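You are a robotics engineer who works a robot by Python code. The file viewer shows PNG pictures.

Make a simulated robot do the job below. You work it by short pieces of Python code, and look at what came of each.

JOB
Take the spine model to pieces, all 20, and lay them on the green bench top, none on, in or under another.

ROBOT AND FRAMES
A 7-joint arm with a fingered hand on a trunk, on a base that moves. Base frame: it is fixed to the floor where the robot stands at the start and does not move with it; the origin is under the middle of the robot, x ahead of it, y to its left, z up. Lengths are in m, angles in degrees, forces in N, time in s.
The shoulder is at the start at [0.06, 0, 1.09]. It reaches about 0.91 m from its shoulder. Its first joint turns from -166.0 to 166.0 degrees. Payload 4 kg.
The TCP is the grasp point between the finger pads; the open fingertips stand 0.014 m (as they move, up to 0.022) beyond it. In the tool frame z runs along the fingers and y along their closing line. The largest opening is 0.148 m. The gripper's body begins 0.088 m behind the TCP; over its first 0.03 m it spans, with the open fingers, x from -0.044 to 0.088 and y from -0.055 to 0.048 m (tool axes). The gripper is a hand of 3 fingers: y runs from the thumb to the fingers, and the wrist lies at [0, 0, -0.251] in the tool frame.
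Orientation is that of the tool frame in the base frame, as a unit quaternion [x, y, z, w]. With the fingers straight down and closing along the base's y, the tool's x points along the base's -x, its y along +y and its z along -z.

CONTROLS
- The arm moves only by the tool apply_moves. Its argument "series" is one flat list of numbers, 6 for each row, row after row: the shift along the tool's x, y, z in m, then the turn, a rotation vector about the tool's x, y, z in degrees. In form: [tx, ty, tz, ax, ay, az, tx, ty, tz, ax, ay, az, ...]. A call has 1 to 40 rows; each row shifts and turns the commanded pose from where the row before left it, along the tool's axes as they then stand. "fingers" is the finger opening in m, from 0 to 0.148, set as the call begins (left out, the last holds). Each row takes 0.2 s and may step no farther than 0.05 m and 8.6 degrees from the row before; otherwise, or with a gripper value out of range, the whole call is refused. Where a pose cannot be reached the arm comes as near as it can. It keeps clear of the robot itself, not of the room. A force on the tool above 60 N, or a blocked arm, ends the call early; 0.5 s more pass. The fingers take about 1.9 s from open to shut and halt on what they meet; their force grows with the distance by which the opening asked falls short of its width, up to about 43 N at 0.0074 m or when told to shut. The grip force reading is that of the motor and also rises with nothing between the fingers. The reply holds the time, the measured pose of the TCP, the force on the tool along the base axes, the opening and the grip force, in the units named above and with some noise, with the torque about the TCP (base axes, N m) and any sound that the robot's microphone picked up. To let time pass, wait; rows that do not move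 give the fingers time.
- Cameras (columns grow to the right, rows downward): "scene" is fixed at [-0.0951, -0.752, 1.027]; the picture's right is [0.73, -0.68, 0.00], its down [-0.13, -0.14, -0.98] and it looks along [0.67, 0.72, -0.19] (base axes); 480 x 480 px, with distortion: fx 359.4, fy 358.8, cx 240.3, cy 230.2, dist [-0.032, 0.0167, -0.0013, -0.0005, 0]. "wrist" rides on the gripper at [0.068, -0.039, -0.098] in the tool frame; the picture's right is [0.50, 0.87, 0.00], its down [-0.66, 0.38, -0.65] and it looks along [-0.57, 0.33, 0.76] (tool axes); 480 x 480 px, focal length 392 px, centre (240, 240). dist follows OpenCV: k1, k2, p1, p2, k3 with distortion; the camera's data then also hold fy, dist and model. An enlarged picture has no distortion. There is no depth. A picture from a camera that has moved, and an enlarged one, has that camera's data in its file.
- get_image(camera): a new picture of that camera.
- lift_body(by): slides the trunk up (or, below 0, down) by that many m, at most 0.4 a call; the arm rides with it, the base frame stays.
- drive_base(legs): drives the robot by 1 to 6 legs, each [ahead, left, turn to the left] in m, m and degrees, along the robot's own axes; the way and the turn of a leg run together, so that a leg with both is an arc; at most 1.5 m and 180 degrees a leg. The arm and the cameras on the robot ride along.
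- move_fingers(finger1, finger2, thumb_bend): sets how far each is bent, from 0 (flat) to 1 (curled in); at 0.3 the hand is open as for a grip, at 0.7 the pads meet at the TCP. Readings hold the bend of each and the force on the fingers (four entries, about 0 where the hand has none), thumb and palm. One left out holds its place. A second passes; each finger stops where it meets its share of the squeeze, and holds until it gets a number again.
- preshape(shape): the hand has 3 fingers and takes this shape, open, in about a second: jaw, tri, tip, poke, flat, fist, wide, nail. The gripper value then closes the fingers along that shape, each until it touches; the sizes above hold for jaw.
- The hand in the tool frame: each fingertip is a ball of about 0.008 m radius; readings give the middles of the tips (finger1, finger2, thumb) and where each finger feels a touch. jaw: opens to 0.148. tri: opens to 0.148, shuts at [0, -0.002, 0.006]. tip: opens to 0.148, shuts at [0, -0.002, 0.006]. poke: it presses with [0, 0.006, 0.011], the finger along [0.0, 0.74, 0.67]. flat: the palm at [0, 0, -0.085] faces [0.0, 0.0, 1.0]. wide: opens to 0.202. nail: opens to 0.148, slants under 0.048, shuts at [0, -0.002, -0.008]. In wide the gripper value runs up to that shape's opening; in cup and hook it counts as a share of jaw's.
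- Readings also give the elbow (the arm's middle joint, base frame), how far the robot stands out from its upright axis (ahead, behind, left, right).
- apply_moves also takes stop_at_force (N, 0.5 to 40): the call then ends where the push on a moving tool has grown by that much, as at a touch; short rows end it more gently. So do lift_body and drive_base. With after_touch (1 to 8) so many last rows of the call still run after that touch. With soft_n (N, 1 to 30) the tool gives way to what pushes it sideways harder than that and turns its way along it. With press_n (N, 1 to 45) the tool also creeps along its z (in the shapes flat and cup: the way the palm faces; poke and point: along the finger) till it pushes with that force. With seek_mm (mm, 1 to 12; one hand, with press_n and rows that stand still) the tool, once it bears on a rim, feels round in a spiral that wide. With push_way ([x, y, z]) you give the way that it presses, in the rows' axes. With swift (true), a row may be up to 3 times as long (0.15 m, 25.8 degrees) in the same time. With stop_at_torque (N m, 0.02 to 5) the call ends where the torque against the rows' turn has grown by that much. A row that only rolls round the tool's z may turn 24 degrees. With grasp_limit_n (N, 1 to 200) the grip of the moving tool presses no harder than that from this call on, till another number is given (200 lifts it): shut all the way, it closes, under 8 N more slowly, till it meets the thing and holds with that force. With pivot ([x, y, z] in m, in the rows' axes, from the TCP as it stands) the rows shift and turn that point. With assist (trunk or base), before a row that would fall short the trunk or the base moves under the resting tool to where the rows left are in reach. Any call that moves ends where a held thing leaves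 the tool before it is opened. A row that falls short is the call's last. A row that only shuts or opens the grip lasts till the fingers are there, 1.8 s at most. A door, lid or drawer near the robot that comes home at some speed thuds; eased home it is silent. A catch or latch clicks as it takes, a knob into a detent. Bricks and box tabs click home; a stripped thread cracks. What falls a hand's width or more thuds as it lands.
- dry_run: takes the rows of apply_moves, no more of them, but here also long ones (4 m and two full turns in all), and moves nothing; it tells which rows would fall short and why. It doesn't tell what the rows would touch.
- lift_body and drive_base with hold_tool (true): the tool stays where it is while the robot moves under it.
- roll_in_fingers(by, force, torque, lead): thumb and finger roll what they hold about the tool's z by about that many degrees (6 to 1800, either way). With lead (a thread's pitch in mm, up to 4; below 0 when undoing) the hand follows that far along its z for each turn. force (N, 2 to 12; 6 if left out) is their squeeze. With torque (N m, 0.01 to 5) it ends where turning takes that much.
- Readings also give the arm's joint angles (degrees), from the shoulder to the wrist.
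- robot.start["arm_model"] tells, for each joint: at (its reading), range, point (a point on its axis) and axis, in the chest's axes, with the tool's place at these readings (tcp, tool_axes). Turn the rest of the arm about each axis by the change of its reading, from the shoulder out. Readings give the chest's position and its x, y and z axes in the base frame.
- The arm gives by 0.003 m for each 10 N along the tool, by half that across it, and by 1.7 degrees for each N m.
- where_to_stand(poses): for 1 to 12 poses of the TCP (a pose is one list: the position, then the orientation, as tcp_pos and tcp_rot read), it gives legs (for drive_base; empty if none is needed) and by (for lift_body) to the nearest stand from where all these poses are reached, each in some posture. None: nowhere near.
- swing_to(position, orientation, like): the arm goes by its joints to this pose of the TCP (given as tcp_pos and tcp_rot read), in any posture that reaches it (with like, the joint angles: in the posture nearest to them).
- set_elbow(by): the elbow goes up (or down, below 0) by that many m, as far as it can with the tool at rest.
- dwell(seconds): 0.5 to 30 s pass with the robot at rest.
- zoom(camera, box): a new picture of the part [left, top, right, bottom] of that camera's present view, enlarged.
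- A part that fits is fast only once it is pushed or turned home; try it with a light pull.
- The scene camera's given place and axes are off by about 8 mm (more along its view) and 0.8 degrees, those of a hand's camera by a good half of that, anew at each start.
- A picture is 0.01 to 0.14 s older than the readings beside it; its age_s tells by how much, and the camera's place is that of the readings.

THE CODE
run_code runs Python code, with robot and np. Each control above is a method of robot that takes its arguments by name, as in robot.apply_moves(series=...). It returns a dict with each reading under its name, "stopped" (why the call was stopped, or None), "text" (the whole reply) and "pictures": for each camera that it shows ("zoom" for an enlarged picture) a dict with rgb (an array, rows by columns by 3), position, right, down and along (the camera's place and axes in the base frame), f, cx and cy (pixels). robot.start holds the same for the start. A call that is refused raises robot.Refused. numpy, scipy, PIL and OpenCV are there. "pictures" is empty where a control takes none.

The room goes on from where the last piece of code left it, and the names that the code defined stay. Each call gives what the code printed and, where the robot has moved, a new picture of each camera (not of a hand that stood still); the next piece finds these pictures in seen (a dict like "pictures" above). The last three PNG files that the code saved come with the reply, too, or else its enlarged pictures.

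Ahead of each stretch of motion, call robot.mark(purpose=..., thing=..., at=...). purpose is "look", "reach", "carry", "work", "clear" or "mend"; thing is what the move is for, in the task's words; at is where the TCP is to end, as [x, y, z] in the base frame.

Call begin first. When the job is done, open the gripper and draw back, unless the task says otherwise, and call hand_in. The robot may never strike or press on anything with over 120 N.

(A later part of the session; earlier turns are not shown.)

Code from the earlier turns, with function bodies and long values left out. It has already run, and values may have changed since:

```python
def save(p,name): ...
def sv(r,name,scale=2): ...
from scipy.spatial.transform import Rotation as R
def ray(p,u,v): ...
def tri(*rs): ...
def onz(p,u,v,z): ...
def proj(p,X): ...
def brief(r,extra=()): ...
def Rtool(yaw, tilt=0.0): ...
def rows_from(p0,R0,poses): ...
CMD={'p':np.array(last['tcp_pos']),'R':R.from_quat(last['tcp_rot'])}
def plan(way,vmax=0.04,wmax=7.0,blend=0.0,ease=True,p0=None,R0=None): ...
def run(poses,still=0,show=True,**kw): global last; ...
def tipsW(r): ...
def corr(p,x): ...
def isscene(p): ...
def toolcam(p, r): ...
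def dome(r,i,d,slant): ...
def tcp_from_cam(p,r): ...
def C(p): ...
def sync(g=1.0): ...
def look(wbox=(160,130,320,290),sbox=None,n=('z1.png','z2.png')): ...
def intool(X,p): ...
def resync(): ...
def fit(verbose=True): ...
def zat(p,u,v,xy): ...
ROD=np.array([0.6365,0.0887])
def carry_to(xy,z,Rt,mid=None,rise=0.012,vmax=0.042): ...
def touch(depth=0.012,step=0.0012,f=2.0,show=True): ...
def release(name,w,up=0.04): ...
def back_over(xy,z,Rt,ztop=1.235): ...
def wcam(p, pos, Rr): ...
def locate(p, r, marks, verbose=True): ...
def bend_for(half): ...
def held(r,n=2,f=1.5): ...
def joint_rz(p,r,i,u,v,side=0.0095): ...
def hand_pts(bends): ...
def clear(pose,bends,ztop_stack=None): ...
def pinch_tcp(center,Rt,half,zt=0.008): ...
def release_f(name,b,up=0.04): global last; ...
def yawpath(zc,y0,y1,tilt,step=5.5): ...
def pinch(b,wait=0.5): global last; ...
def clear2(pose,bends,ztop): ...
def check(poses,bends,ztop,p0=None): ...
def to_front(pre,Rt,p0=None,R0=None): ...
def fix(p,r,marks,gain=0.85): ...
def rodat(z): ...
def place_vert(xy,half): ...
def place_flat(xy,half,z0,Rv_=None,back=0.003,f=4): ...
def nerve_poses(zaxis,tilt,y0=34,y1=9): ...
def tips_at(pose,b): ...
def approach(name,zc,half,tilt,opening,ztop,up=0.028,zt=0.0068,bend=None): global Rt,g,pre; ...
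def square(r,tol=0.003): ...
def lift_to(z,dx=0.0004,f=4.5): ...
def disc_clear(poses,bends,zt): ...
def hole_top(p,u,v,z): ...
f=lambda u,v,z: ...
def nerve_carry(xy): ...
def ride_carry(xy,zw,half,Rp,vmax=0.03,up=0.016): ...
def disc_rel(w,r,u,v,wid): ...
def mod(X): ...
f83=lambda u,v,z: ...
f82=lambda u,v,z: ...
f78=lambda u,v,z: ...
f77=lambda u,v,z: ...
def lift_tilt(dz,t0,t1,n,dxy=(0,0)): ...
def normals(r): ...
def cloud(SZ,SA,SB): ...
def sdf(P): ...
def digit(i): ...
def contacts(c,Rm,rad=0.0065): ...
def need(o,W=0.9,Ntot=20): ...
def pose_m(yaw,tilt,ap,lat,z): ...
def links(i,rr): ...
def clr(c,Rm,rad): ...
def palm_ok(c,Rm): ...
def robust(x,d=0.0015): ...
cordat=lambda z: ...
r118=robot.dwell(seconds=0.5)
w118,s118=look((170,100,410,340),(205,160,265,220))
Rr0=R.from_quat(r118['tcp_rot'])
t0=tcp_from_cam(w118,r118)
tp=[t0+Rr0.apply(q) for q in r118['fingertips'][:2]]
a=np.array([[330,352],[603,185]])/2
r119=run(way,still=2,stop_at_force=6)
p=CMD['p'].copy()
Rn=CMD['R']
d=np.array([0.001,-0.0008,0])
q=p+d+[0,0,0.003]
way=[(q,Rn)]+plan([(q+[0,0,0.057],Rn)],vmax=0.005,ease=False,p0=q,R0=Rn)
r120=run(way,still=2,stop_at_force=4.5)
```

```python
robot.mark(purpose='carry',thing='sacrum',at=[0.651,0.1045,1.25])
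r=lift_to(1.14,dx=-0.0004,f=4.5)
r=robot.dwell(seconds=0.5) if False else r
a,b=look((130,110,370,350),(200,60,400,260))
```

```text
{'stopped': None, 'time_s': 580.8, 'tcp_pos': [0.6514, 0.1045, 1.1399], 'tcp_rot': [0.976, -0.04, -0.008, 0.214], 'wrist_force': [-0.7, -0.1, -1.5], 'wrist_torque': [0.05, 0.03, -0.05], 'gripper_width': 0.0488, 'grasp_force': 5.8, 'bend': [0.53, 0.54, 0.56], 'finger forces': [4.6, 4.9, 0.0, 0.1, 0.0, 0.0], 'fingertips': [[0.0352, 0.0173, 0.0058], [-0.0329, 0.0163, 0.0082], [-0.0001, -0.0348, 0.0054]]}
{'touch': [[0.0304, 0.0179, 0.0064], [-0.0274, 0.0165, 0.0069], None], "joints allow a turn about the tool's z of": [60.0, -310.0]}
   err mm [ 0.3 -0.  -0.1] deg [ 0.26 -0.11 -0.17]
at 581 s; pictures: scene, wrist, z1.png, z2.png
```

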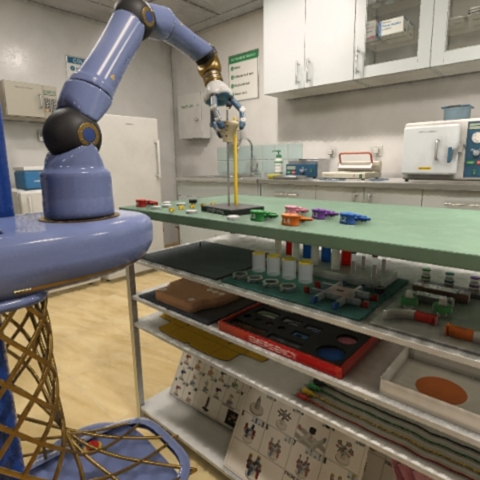

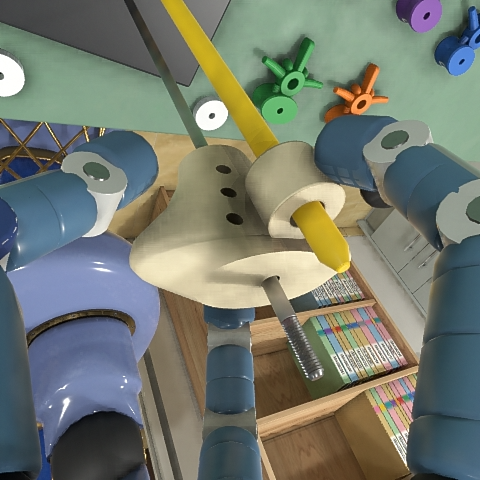

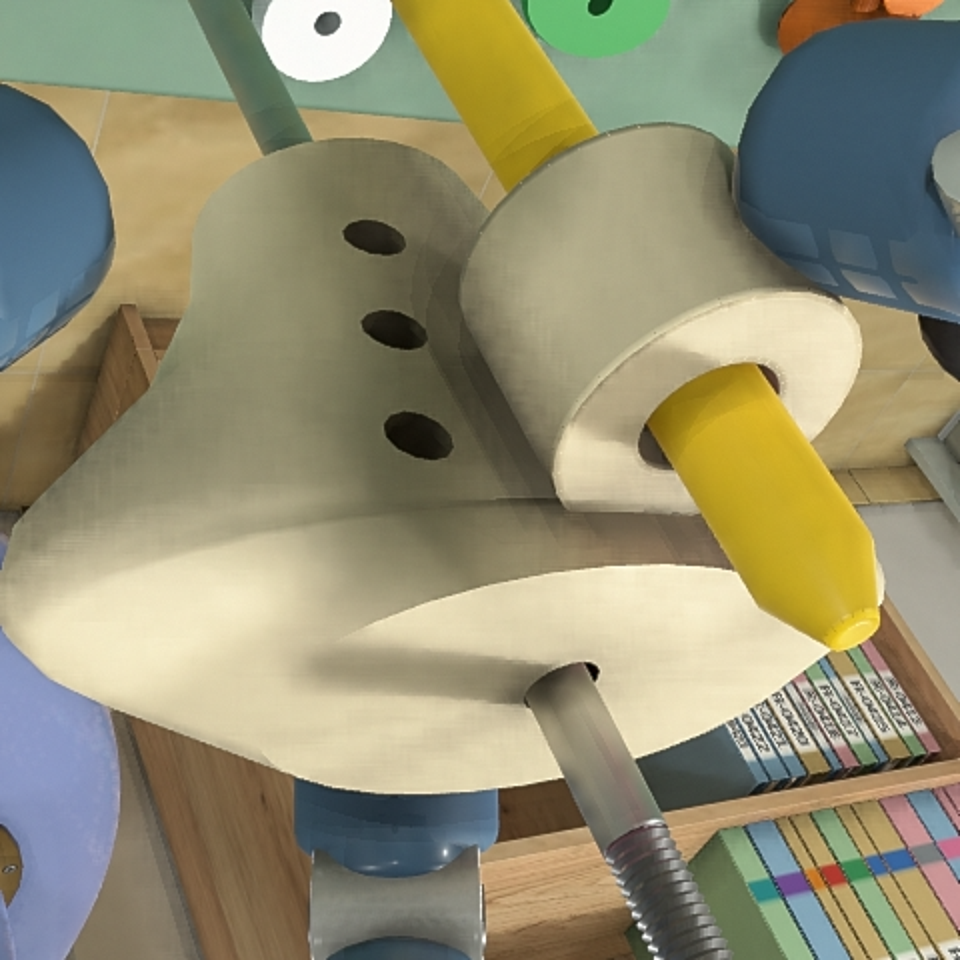

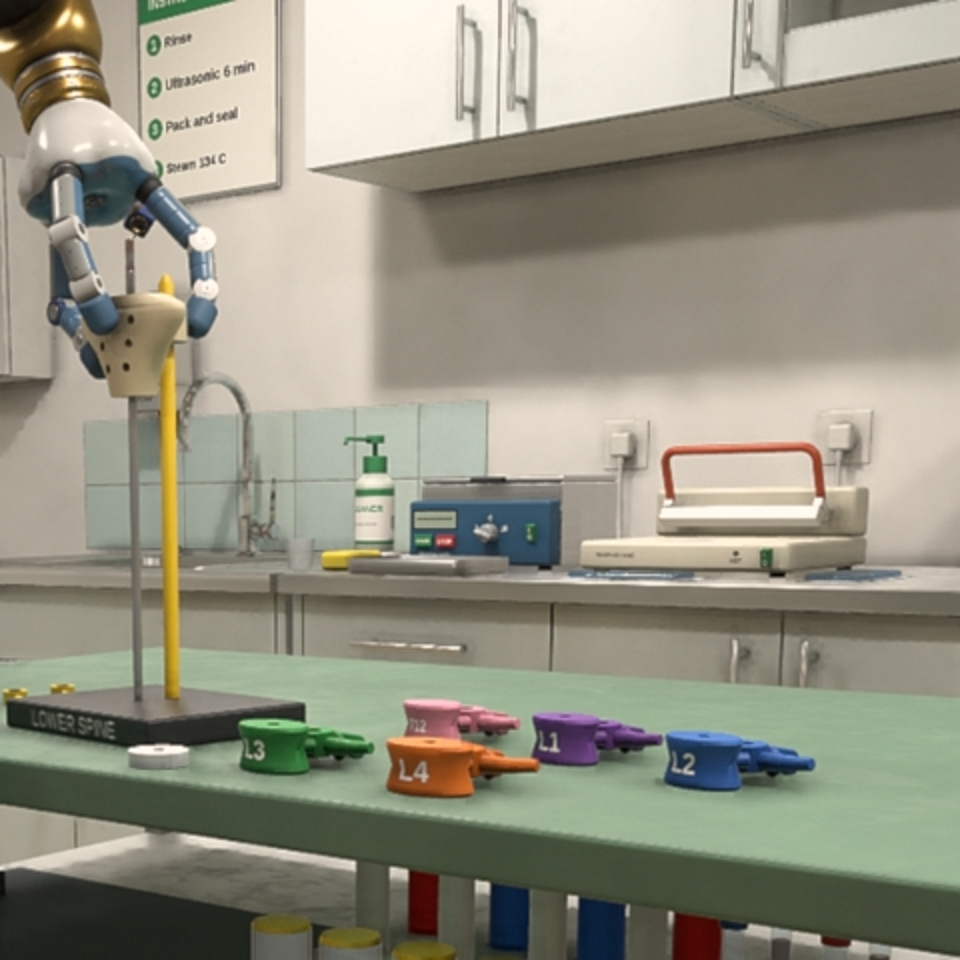

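```python
r=lift_to(1.25,dx=0.0,f=4.5)
a,b=look((130,110,370,350),(180,40,300,160))
```

```text
{'stopped': None, 'time_s': 585.9, 'tcp_pos': [0.6496, 0.1031, 1.2478], 'tcp_rot': [0.976, -0.04, -0.008, 0.214], 'wrist_force': [0.4, -0.2, -0.5], 'wrist_torque': [0.0, -0.02, -0.01], 'gripper_width': 0.0482, 'grasp_force': 5.1, 'bend': [0.53, 0.54, 0.56], 'finger forces': [4.8, 5.0, 0.0, 0.0, 0.1, 0.0], 'fingertips': [[0.0351, 0.0173, 0.0056], [-0.0343, 0.0155, 0.0072], [-0.0001, -0.0348, 0.0054]]}
{'touch': [[0.0298, 0.0157, 0.0053], [-0.0276, 0.0154, 0.006], None], "joints allow a turn about the tool's z of": [70.0, -280.0]}
   err mm [-1.5 -1.4 -2.2] deg [ 0.26 -0.11 -0.17]
at 586 s; pictures: scene, wrist, z1.png, z2.png
```

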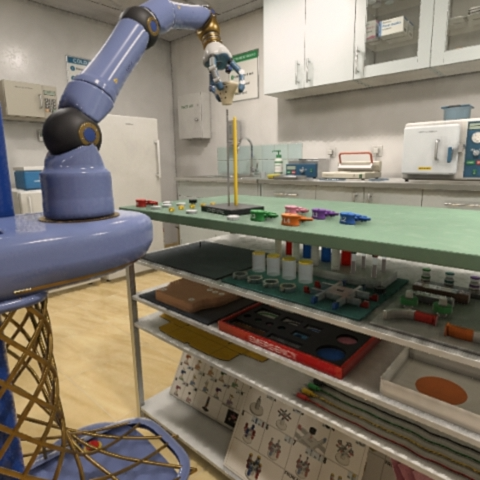

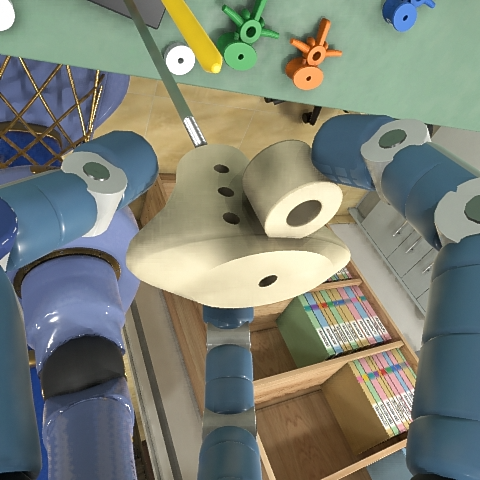

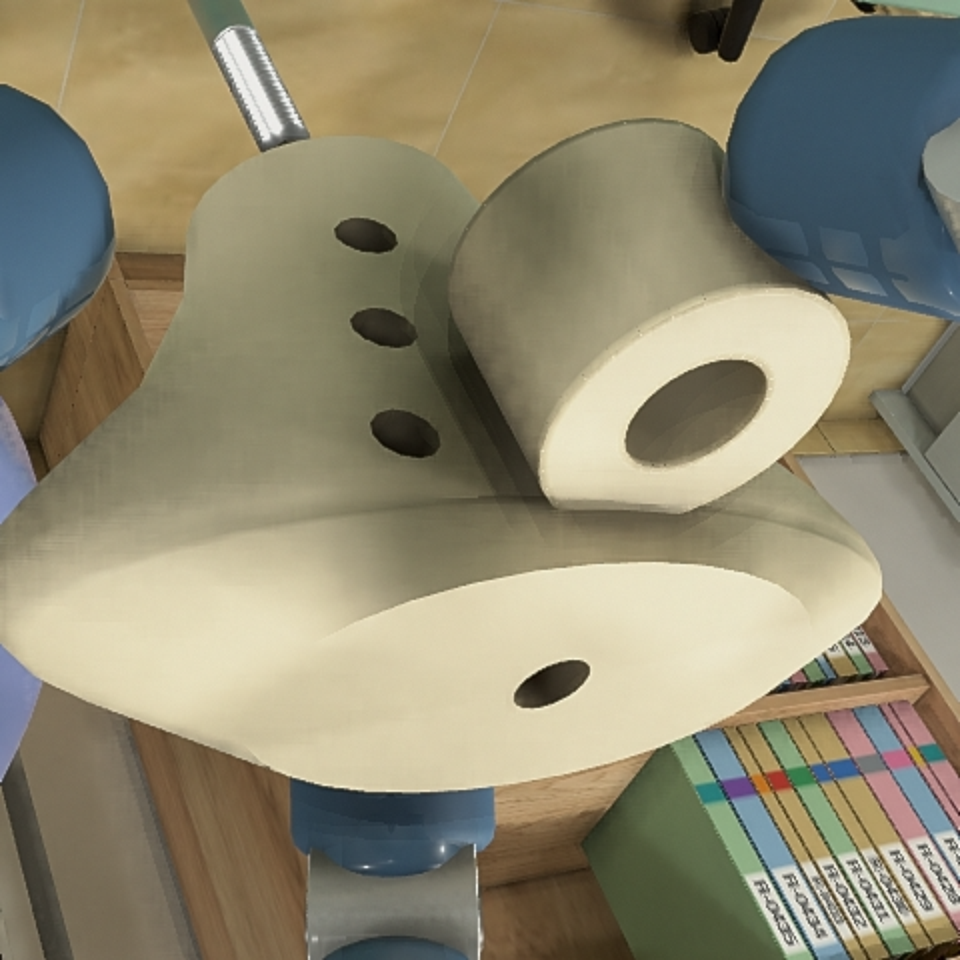

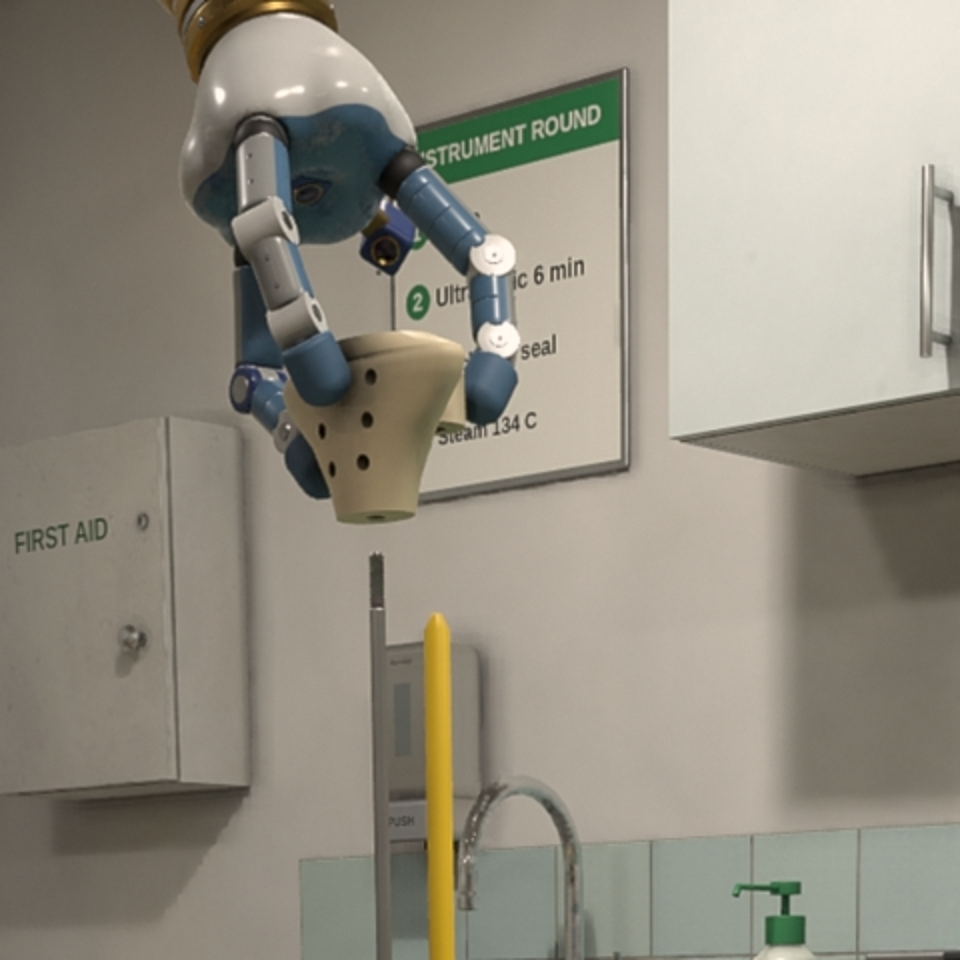

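```python
Rn=CMD['R'];p=CMD['p'].copy()
ax=np.array([0.628,-0.382])
off=p[:2]-np.array(ROD[:2])
tgt=np.r_[ax+off,0.945]
way=[(np.r_[p[0]-0.002,p[1]-0.13,1.25],Rn),(np.r_[tgt[0],tgt[1]+0.02,1.02],Rn),(tgt,Rn)]
poses=plan(way,vmax=0.02,blend=0.05)
print(len(poses),tgt,off)
d=robot.dry_run(series=rows_from(CMD['p'],CMD['R'],poses+[(tgt-[0,0,0.025],Rn)]))
print(d['text'])
check(poses,(0.53,0.54,0.56),0.90)
for q,_ in poses[:16]: print(np.round(q,3))
import os
print(sorted(os.listdir('.'))[:200])
```

```text
31 [ 0.6426 -0.3662  0.945 ] [0.0146 0.0158]
every row is in reach
fingertips at the last pose, as now bent (base frame): [[0.677, -0.387, 0.919], [0.608, -0.381, 0.917], [0.645, -0.337, 0.897]]
clear mm {'rod': (32.5, 'th_2tip', 2), 'cord': (50.8, 'th_2tip', 2), 'body': (291.5, 'th_1', 14), 'proc': (282.7, 'th_1', 15), 'sacrum': (232.1, 'th_1', 13), 'plate': (246.7, 'th_1', 18), 'table': (35.3, '', 30)}
[0.651 0.095 1.25 ]
[0.651 0.075 1.25 ]
[0.65  0.055 1.25 ]
[0.65  0.035 1.25 ]
[0.65  0.015 1.25 ]
[ 0.649 -0.004  1.247]
[ 0.649 -0.024  1.242]
[ 0.649 -0.042  1.235]
[ 0.648 -0.059  1.225]
[ 0.648 -0.076  1.214]
[ 0.648 -0.092  1.202]
[ 0.647 -0.108  1.191]
[ 0.647 -0.124  1.179]
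[ 0.647 -0.14   1.168]
[ 0.646 -0.156  1.156]
[ 0.646 -0.172  1.145]
['.link', '.mark', '.new', '.shown', 'now.json', 'pics', 'printed.txt', 'z1.png', 'z2.png', 'z3.png']
at 586 s; pictures: scene, wrist
```

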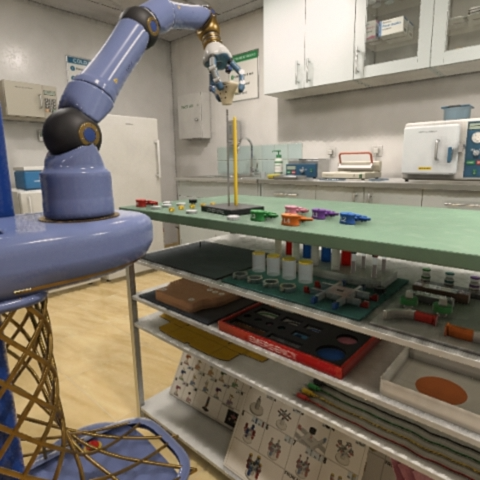

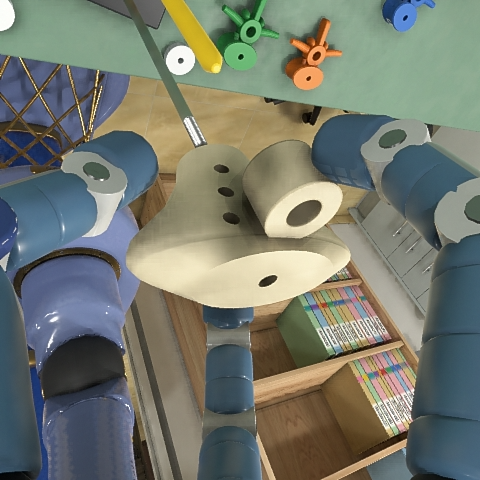

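```python
robot.mark(purpose='carry',thing='sacrum',at=[float(tgt[0]),float(tgt[1]),0.924])
r=run(poses)
a,b=look((130,110,370,350),(300,130,420,250))
```

```text
{'stopped': None, 'time_s': 592.5, 'tcp_pos': [0.6414, -0.3662, 0.9434], 'tcp_rot': [0.976, -0.04, -0.008, 0.214], 'wrist_force': [-1.2, -0.3, -1.3], 'wrist_torque': [0.04, 0.0, -0.01], 'gripper_width': 0.0482, 'grasp_force': 4.6, 'bend': [0.53, 0.54, 0.56], 'finger forces': [4.7, 4.7, 0.0, 0.0, 0.0, 0.0], 'fingertips': [[0.0351, 0.0173, 0.0056], [-0.033, 0.0161, 0.007], [-0.0001, -0.0348, 0.0054]]}
{'touch': [[0.0301, 0.0158, 0.0054], [-0.0284, 0.0158, 0.0072], None], "joints allow a turn about the tool's z of": [140.0, -270.0]}
   err mm [-1.2 -0.  -1.6] deg [ 0.26 -0.11 -0.17]
at 592 s; pictures: scene, wrist, z1.png, z2.png
```

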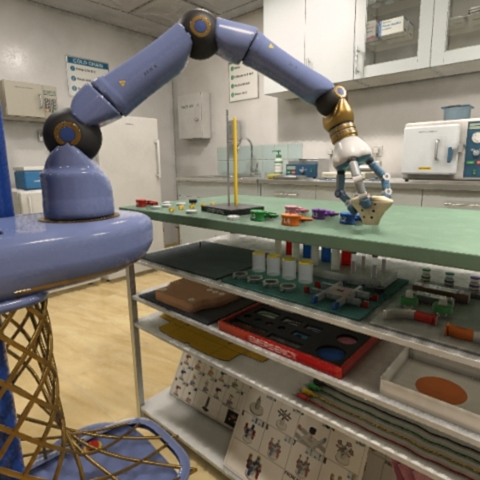

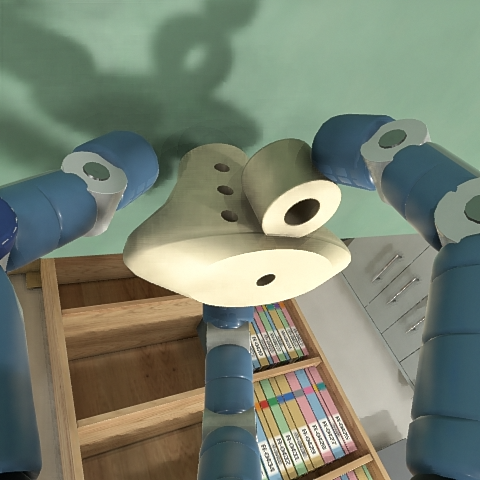

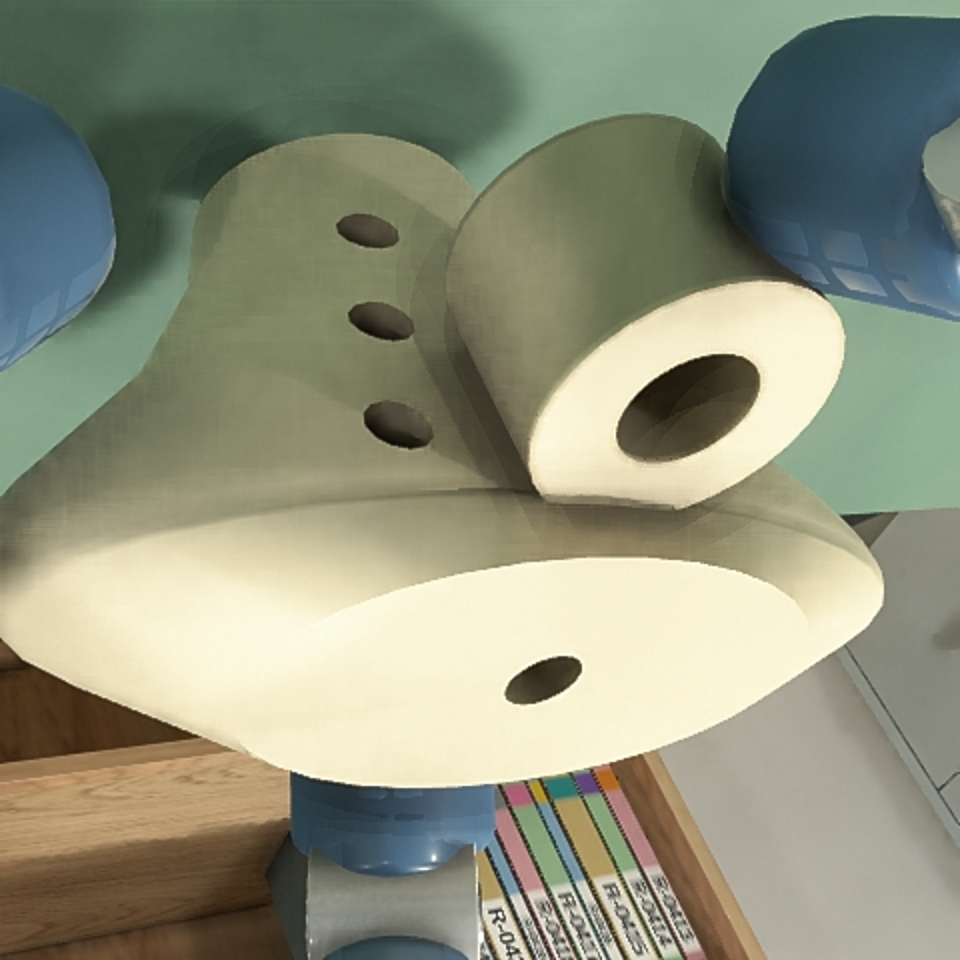

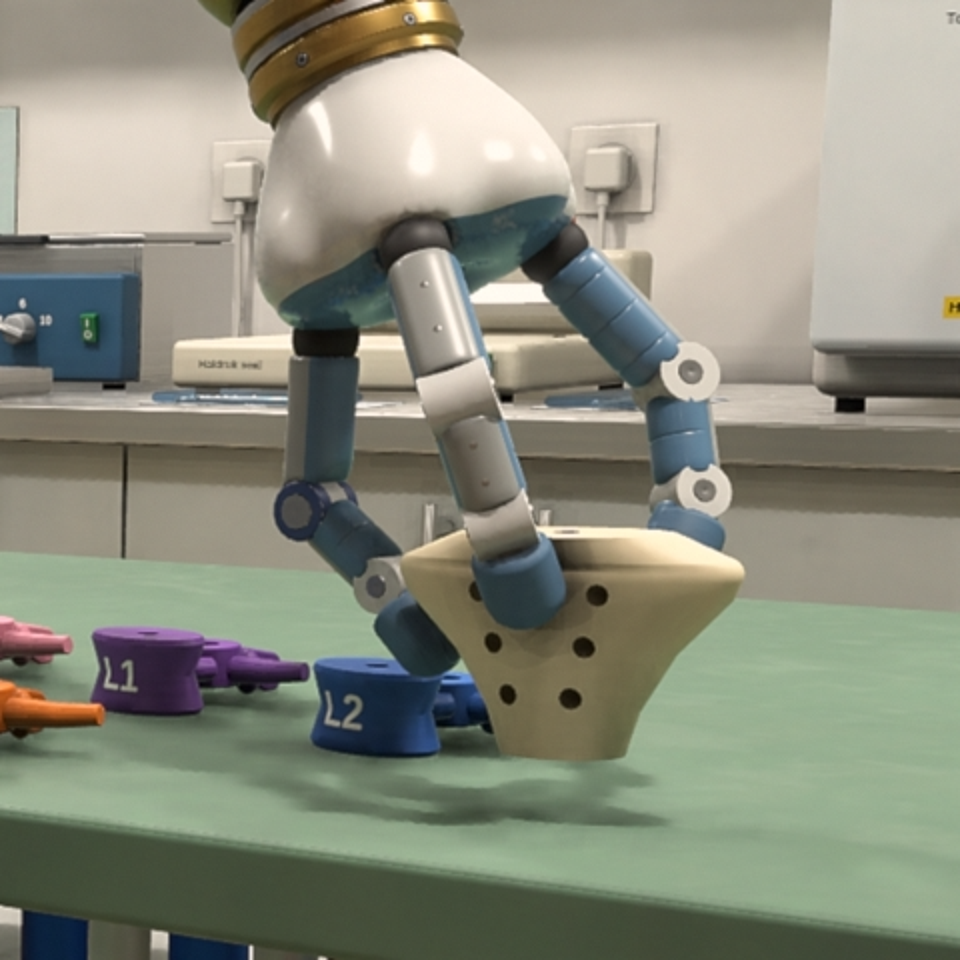

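```python
p=CMD['p'].copy();Rn=CMD['R']
ds=[0.004,0.008,0.011,0.013]+list(np.arange(0.014,0.0255,0.0009))
r=run([(p-[0,0,d],Rn) for d in ds],stop_at_force=2.0)
a,b=look((130,110,370,350),(330,165,410,245))
```

```text
{'stopped': "stopped in row 11: the force on the tool changed by as much as was asked; the commanded pose now lies on the row's line, as far along as the tool got", 'time_s': 595.2, 'tcp_pos': [0.6421, -0.3668, 0.9264], 'tcp_rot': [0.976, -0.04, -0.008, 0.214], 'wrist_force': [0.1, 0.4, -1.2], 'wrist_torque': [0.0, 0.02, -0.01], 'gripper_width': 0.0482, 'grasp_force': 5.1, 'bend': [0.53, 0.54, 0.56], 'finger forces': [5.0, 5.0, 0.1, 0.0, 0.0, 0.0], 'fingertips': [[0.0351, 0.0173, 0.0056], [-0.0333, 0.0171, 0.0056], [-0.0001, -0.0348, 0.0054]]}
{'touch': [[0.0298, 0.0156, 0.0062], [-0.0269, 0.0158, 0.0072], None], "joints allow a turn about the tool's z of": [140.0, -270.0], 'stopped in row 11': "the force on the tool changed by as much as was asked; the commanded pose now lies on the row's line, as far along as the tool got"}
   err mm [-0.5 -0.6  6.2] deg [ 0.26 -0.11 -0.17]
at 595 s; pictures: scene, wrist, z1.png, z2.png
```

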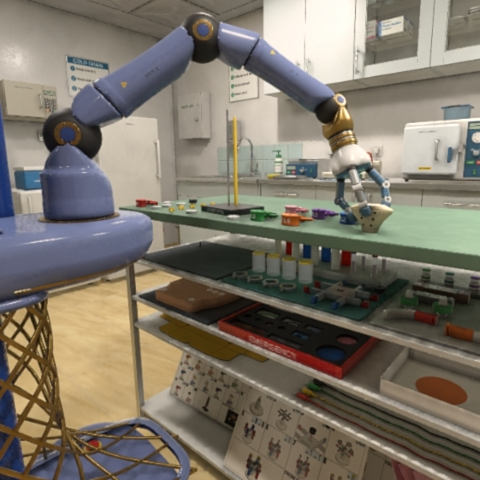

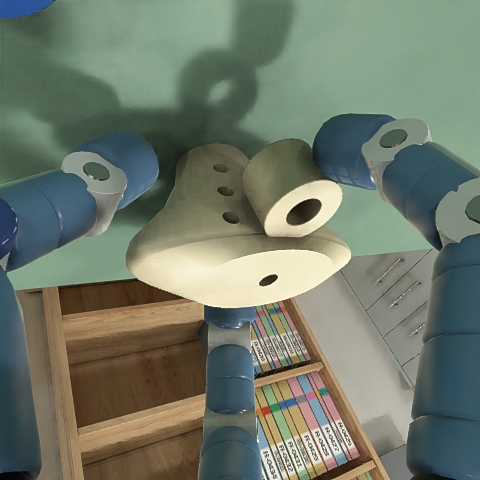

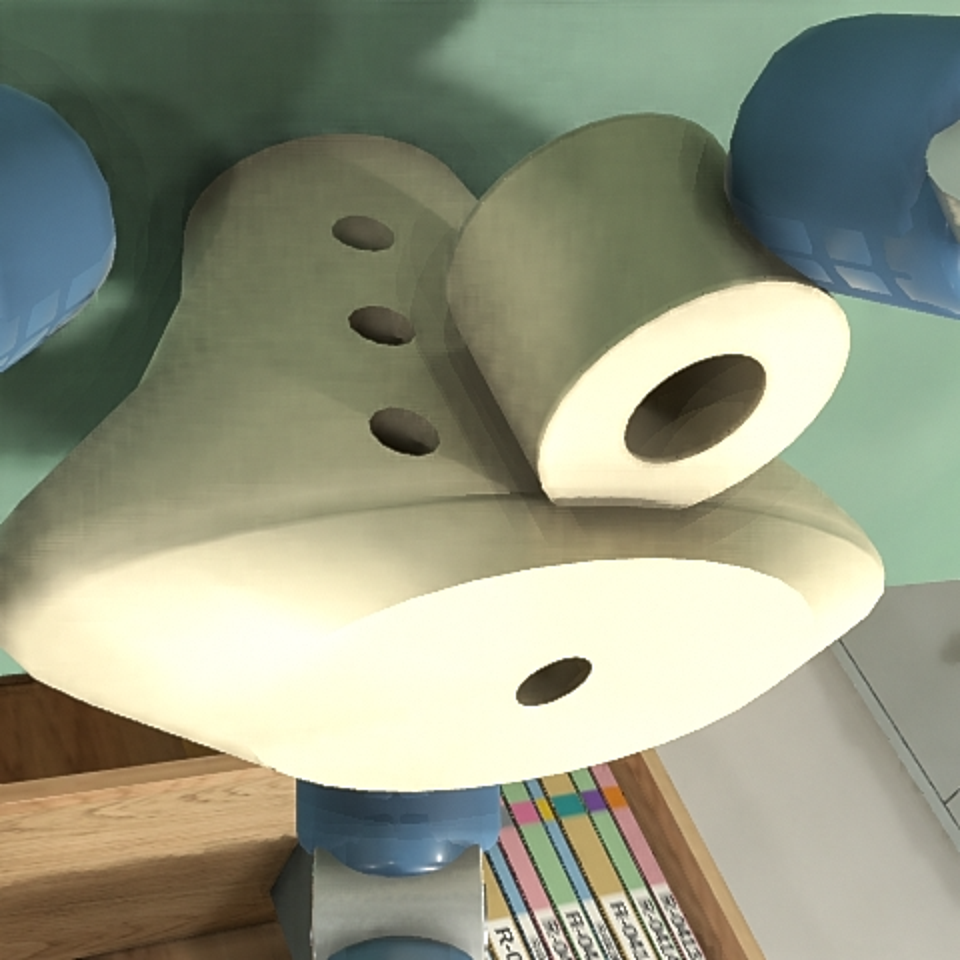

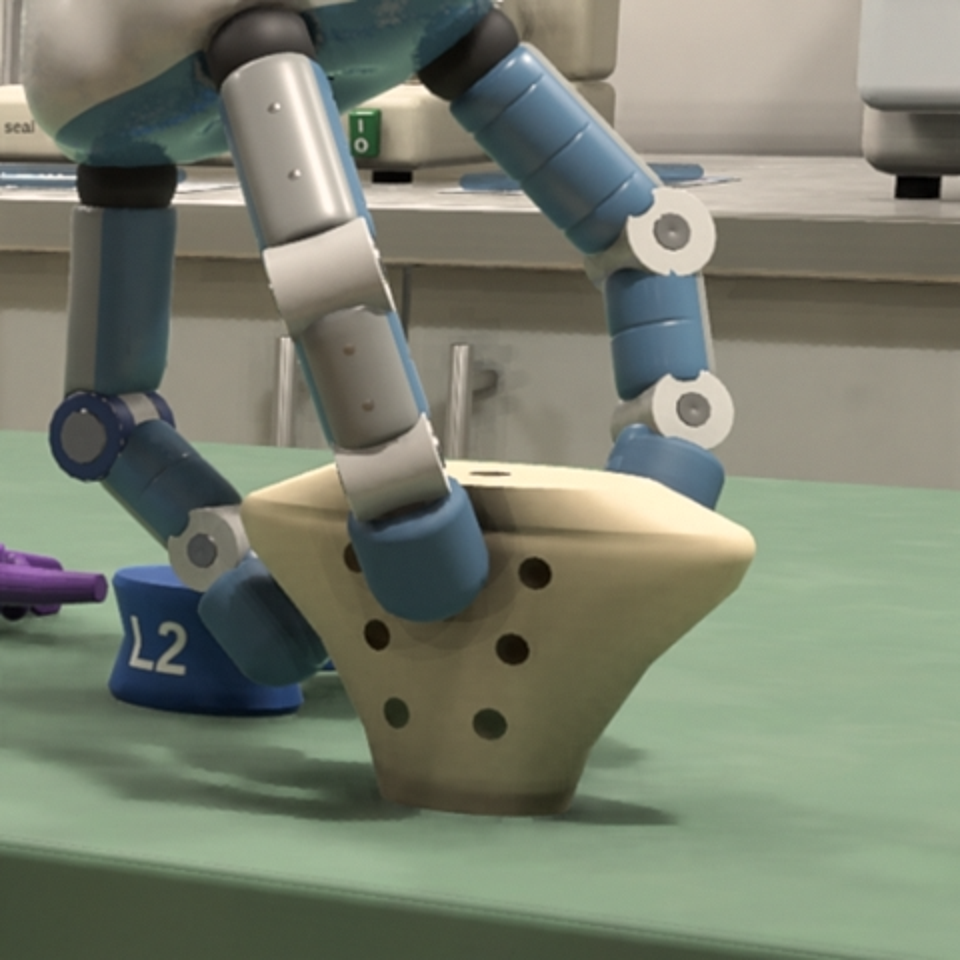

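```python
p=CMD['p'].copy();Rn=CMD['R']
r=run([(p-[0,0,0.0012],Rn)],still=1,show=False)
print(r['tcp_pos'],r.get('mean force'),r['wrist_force'],r['finger forces'])
p=CMD['p'].copy()
back=-Rn.apply([0,0,1])
robot.mark(purpose='clear',thing='sacrum',at=[float(v) for v in p+back*0.085])
last=robot.move_fingers(finger1=0.45,finger2=0.45,thumb_bend=0.48)
brief(last)
s1=sv(robot.zoom(camera='scene',box=[330,165,410,245]),'z3.png')
if max(last['finger forces'][:4])<0.8:
    r=run([(p+back*d,Rn) for d in (0.005,0.016,0.032,0.052,0.072,0.085)])
a,b=look((100,80,380,360),(330,165,410,245))
```

```text
[0.6422, -0.3669, 0.9262] None [-0.5, 0.2, 0.0] [5.0, 4.9, 0.0, 0.1, 0.1, 0.0]
{'stopped': None, 'time_s': 596.6, 'tcp_pos': [0.6422, -0.3652, 0.9257], 'tcp_rot': [0.976, -0.04, -0.008, 0.215], 'wrist_force': [-1.2, 0.0, -0.3], 'wrist_torque': [-0.02, -0.01, 0.0], 'gripper_width': 0.0736, 'grasp_force': 0.1, 'bend': [0.45, 0.45, 0.49], 'finger forces': [0.1, 0.0, 0.0, 0.0, 0.0, 0.0], 'fingertips': [[0.0469, 0.0274, 0.0072], [-0.0467, 0.0259, 0.0059], [-0.0001, -0.0479, 0.0055]]}
{'mean force': [0.2, 0.11, 0.07]}
{'stopped': None, 'time_s': 598.3, 'tcp_pos': [0.6466, -0.3292, 1.0], 'tcp_rot': [0.976, -0.04, -0.007, 0.215], 'wrist_force': [0.7, 0.2, 0.1], 'wrist_torque': [0.03, 0.01, 0.03], 'gripper_width': 0.0736, 'grasp_force': 0.0, 'bend': [0.45, 0.45, 0.49], 'finger forces': [0.0, 0.1, 0.1, 0.0, 0.1, 0.1], 'fingertips': [[0.0469, 0.0274, 0.0072], [-0.0475, 0.027, 0.0067], [-0.0001, -0.0479, 0.0055]]}
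{"joints allow a turn about the tool's z of": [140.0, -270.0]}
   err mm [ 1.7  2.1 -2.4] deg [-0.12 -0.11  0.03]
at 598 s; pictures: scene, wrist, z3.png, z1.png, z2.png
```

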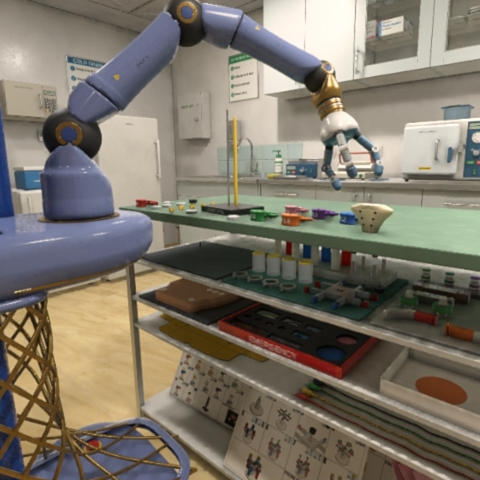

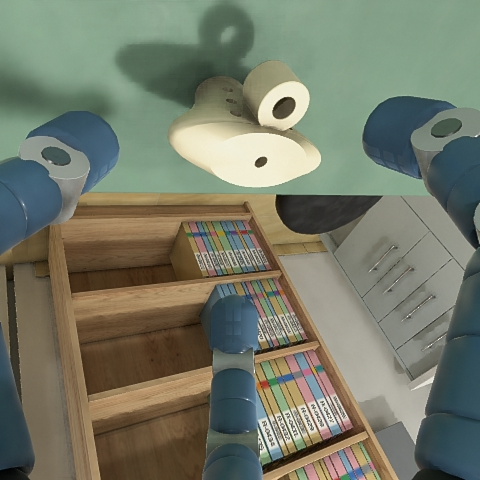

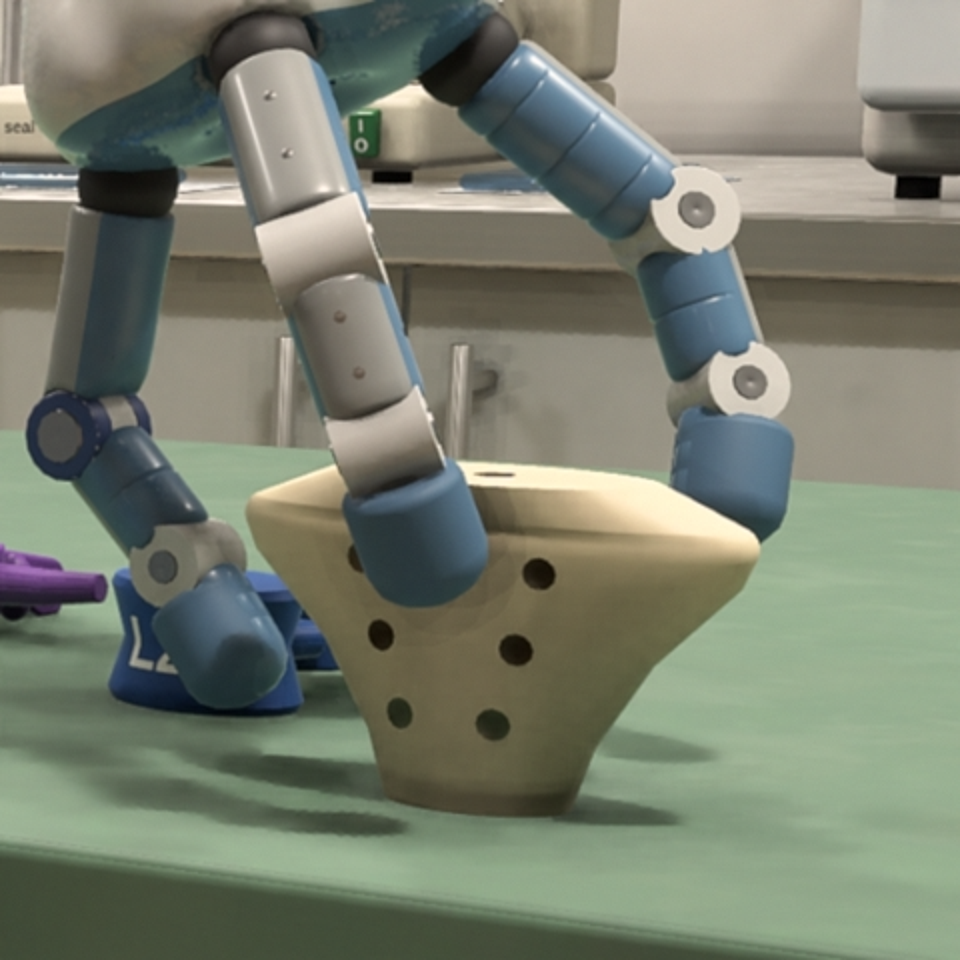

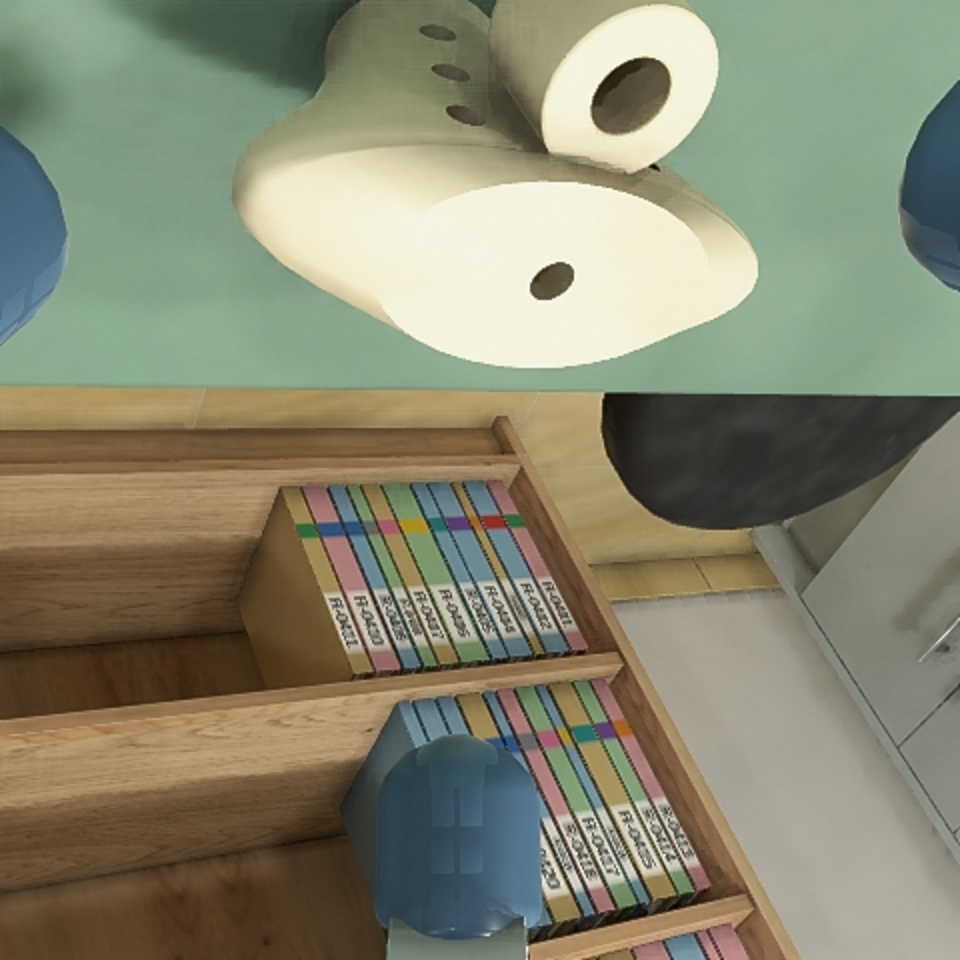

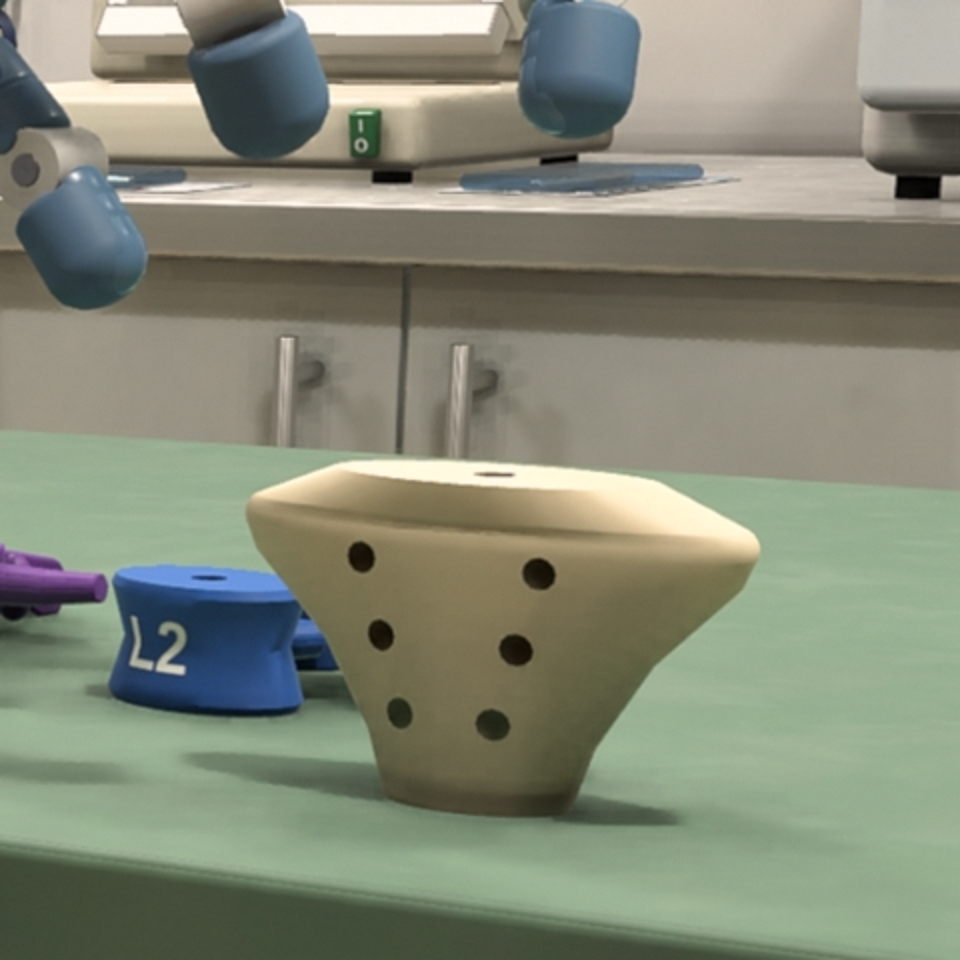

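```python
names=[k for k,v in globals().items() if isinstance(v,dict) and 'rgb' in v]
print(names)
fs=sorted(os.listdir('pics'));print(len(fs),fs[:40])
a=sv(robot.zoom(camera='scene',box=[195,165,275,245]),'z1.png')
b=sv(robot.zoom(camera='scene',box=[125,165,205,245]),'z2.png')
c=sv(robot.zoom(camera='scene',box=[245,160,385,260]),'z3.png')
```

```text
['za', 'zb', 'zc', 'Z1', 'Z3', 'Z2', 'W0', 'S0', 'zh', 'zbase', 'zt', 'W1', 'S1', 'w1a', 'w1b', 's1h', 'W2', 'w2a', 'w2b', 's2h', 'fa', 'fb', 'fc', 'w3', 's3', 'w4', 's4', 'w5', 's5', 's6', 's7', 'w8', 's8', 's8b', 'w9', 's9', 'w10', 's10', 'w11', 's11', 'w12', 's12', 's13', 's14', 'w15', 's15', 's15b', 'w16', 's16', 's17', 's18', 'w19', 's19', 'w_', 'w20', 's20', 'w21', 's21', 'w22', 's22', 'w23', 's23', 'w24', 's24', 'w25', 's25', 'w26', 's26', 'w27', 's27', 'w28', 's28', 'w29', 's29', 's30', 'w31', 's31', 'w32', 's33', 'w35', 's35', 'W', 'w36', 's36', 'w37', 's37', 'w39', 's39', 'w40', 's40', 'w41', 's41', 'w42', 's42', 'b', 'w43', 's43', 'w44', 's44', 'w45', 's45', 'w46', 's46', 'w47', 's47', 'w48', 's48', 'w49', 's49', 'w50', 's50', 'w51', 's51', 'w52', 's52', 'w53', 's53', 'w54', 'w55', 's55', 's56', 'w57', 'w58', 's58', 'w59', 's59', 'w60', 's60', 'w61', 's61', 'w62', 's62', 'w63', 's63', 'a', 'w64', 's64', 'w65', 's65', 'w66', 's66', 'w67', 's67', 'w68', 's68', 'wf', 'w68b', 'w70', 's70', 'w71', 's71', 'w72', 's72', 'w73', 's73', 'w74', 's74', 'w75', 's75', 'w76', 's76', 'w77', 's77', 'w78', 's78', 'w79', 's79', 'w80', 's80', 'w81', 's81', 'w82', 's82', 'w83', 's83', 'w85', 's85', 'w86', 's86', 'w87', 's87', 'w88', 's88', 'w89', 's89', 'w90', 's90', 'w91', 's91', 's92', 'w93', 's93', 'w94', 's94', 'w95', 's95', 'w96', 's96', 'w97', 's97', 'w98', 's98', 'w99', 's99', 'w100', 's100', 'w101', 's101', 'w102', 's102',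 'w103', 's103', 'wc', 'w104', 's104', 'w105', 's105', 'w106', 's106', 'w107', 's107', 'w108', 's108', 'w109', 's109', 'w110', 's110', 'w111', 's111', 'w112', 's112', 'w113', 's113', 'w114', 's114', 'w115', 's115', 'w116', 's116', 'w117', 's117', 'w118', 's118', 'w119', 's119', 'w120', 's120', 's1']
1046 ['000_scene.json', '000_scene.png', '000_wrist.json', '000_wrist.png', '001_scene.json', '001_scene.png', '001_wrist.json', '001_wrist.png', '002_zoom.json', '002_zoom.png', '003_zoom.json', '003_zoom.png', '004_zoom.json', '004_zoom.png', '005_zoom.json', '005_zoom.png', '006_zoom.json', '006_zoom.png', '007_zoom.json', '007_zoom.png', '008_zoom.json', '008_zoom.png', '009_zoom.json', '009_zoom.png', '010_zoom.json', '010_zoom.png', '012_scene.json', '012_scene.png', '012_wrist.json', '012_wrist.png', '013_zoom.json', '013_zoom.png', '014_zoom.json', '014_zoom.png', '015_zoom.json', '015_zoom.png', '017_scene.json', '017_scene.png', '017_wrist.json', '017_wrist.png']
at 598 s; pictures: z1.png, z2.png, z3.png
```

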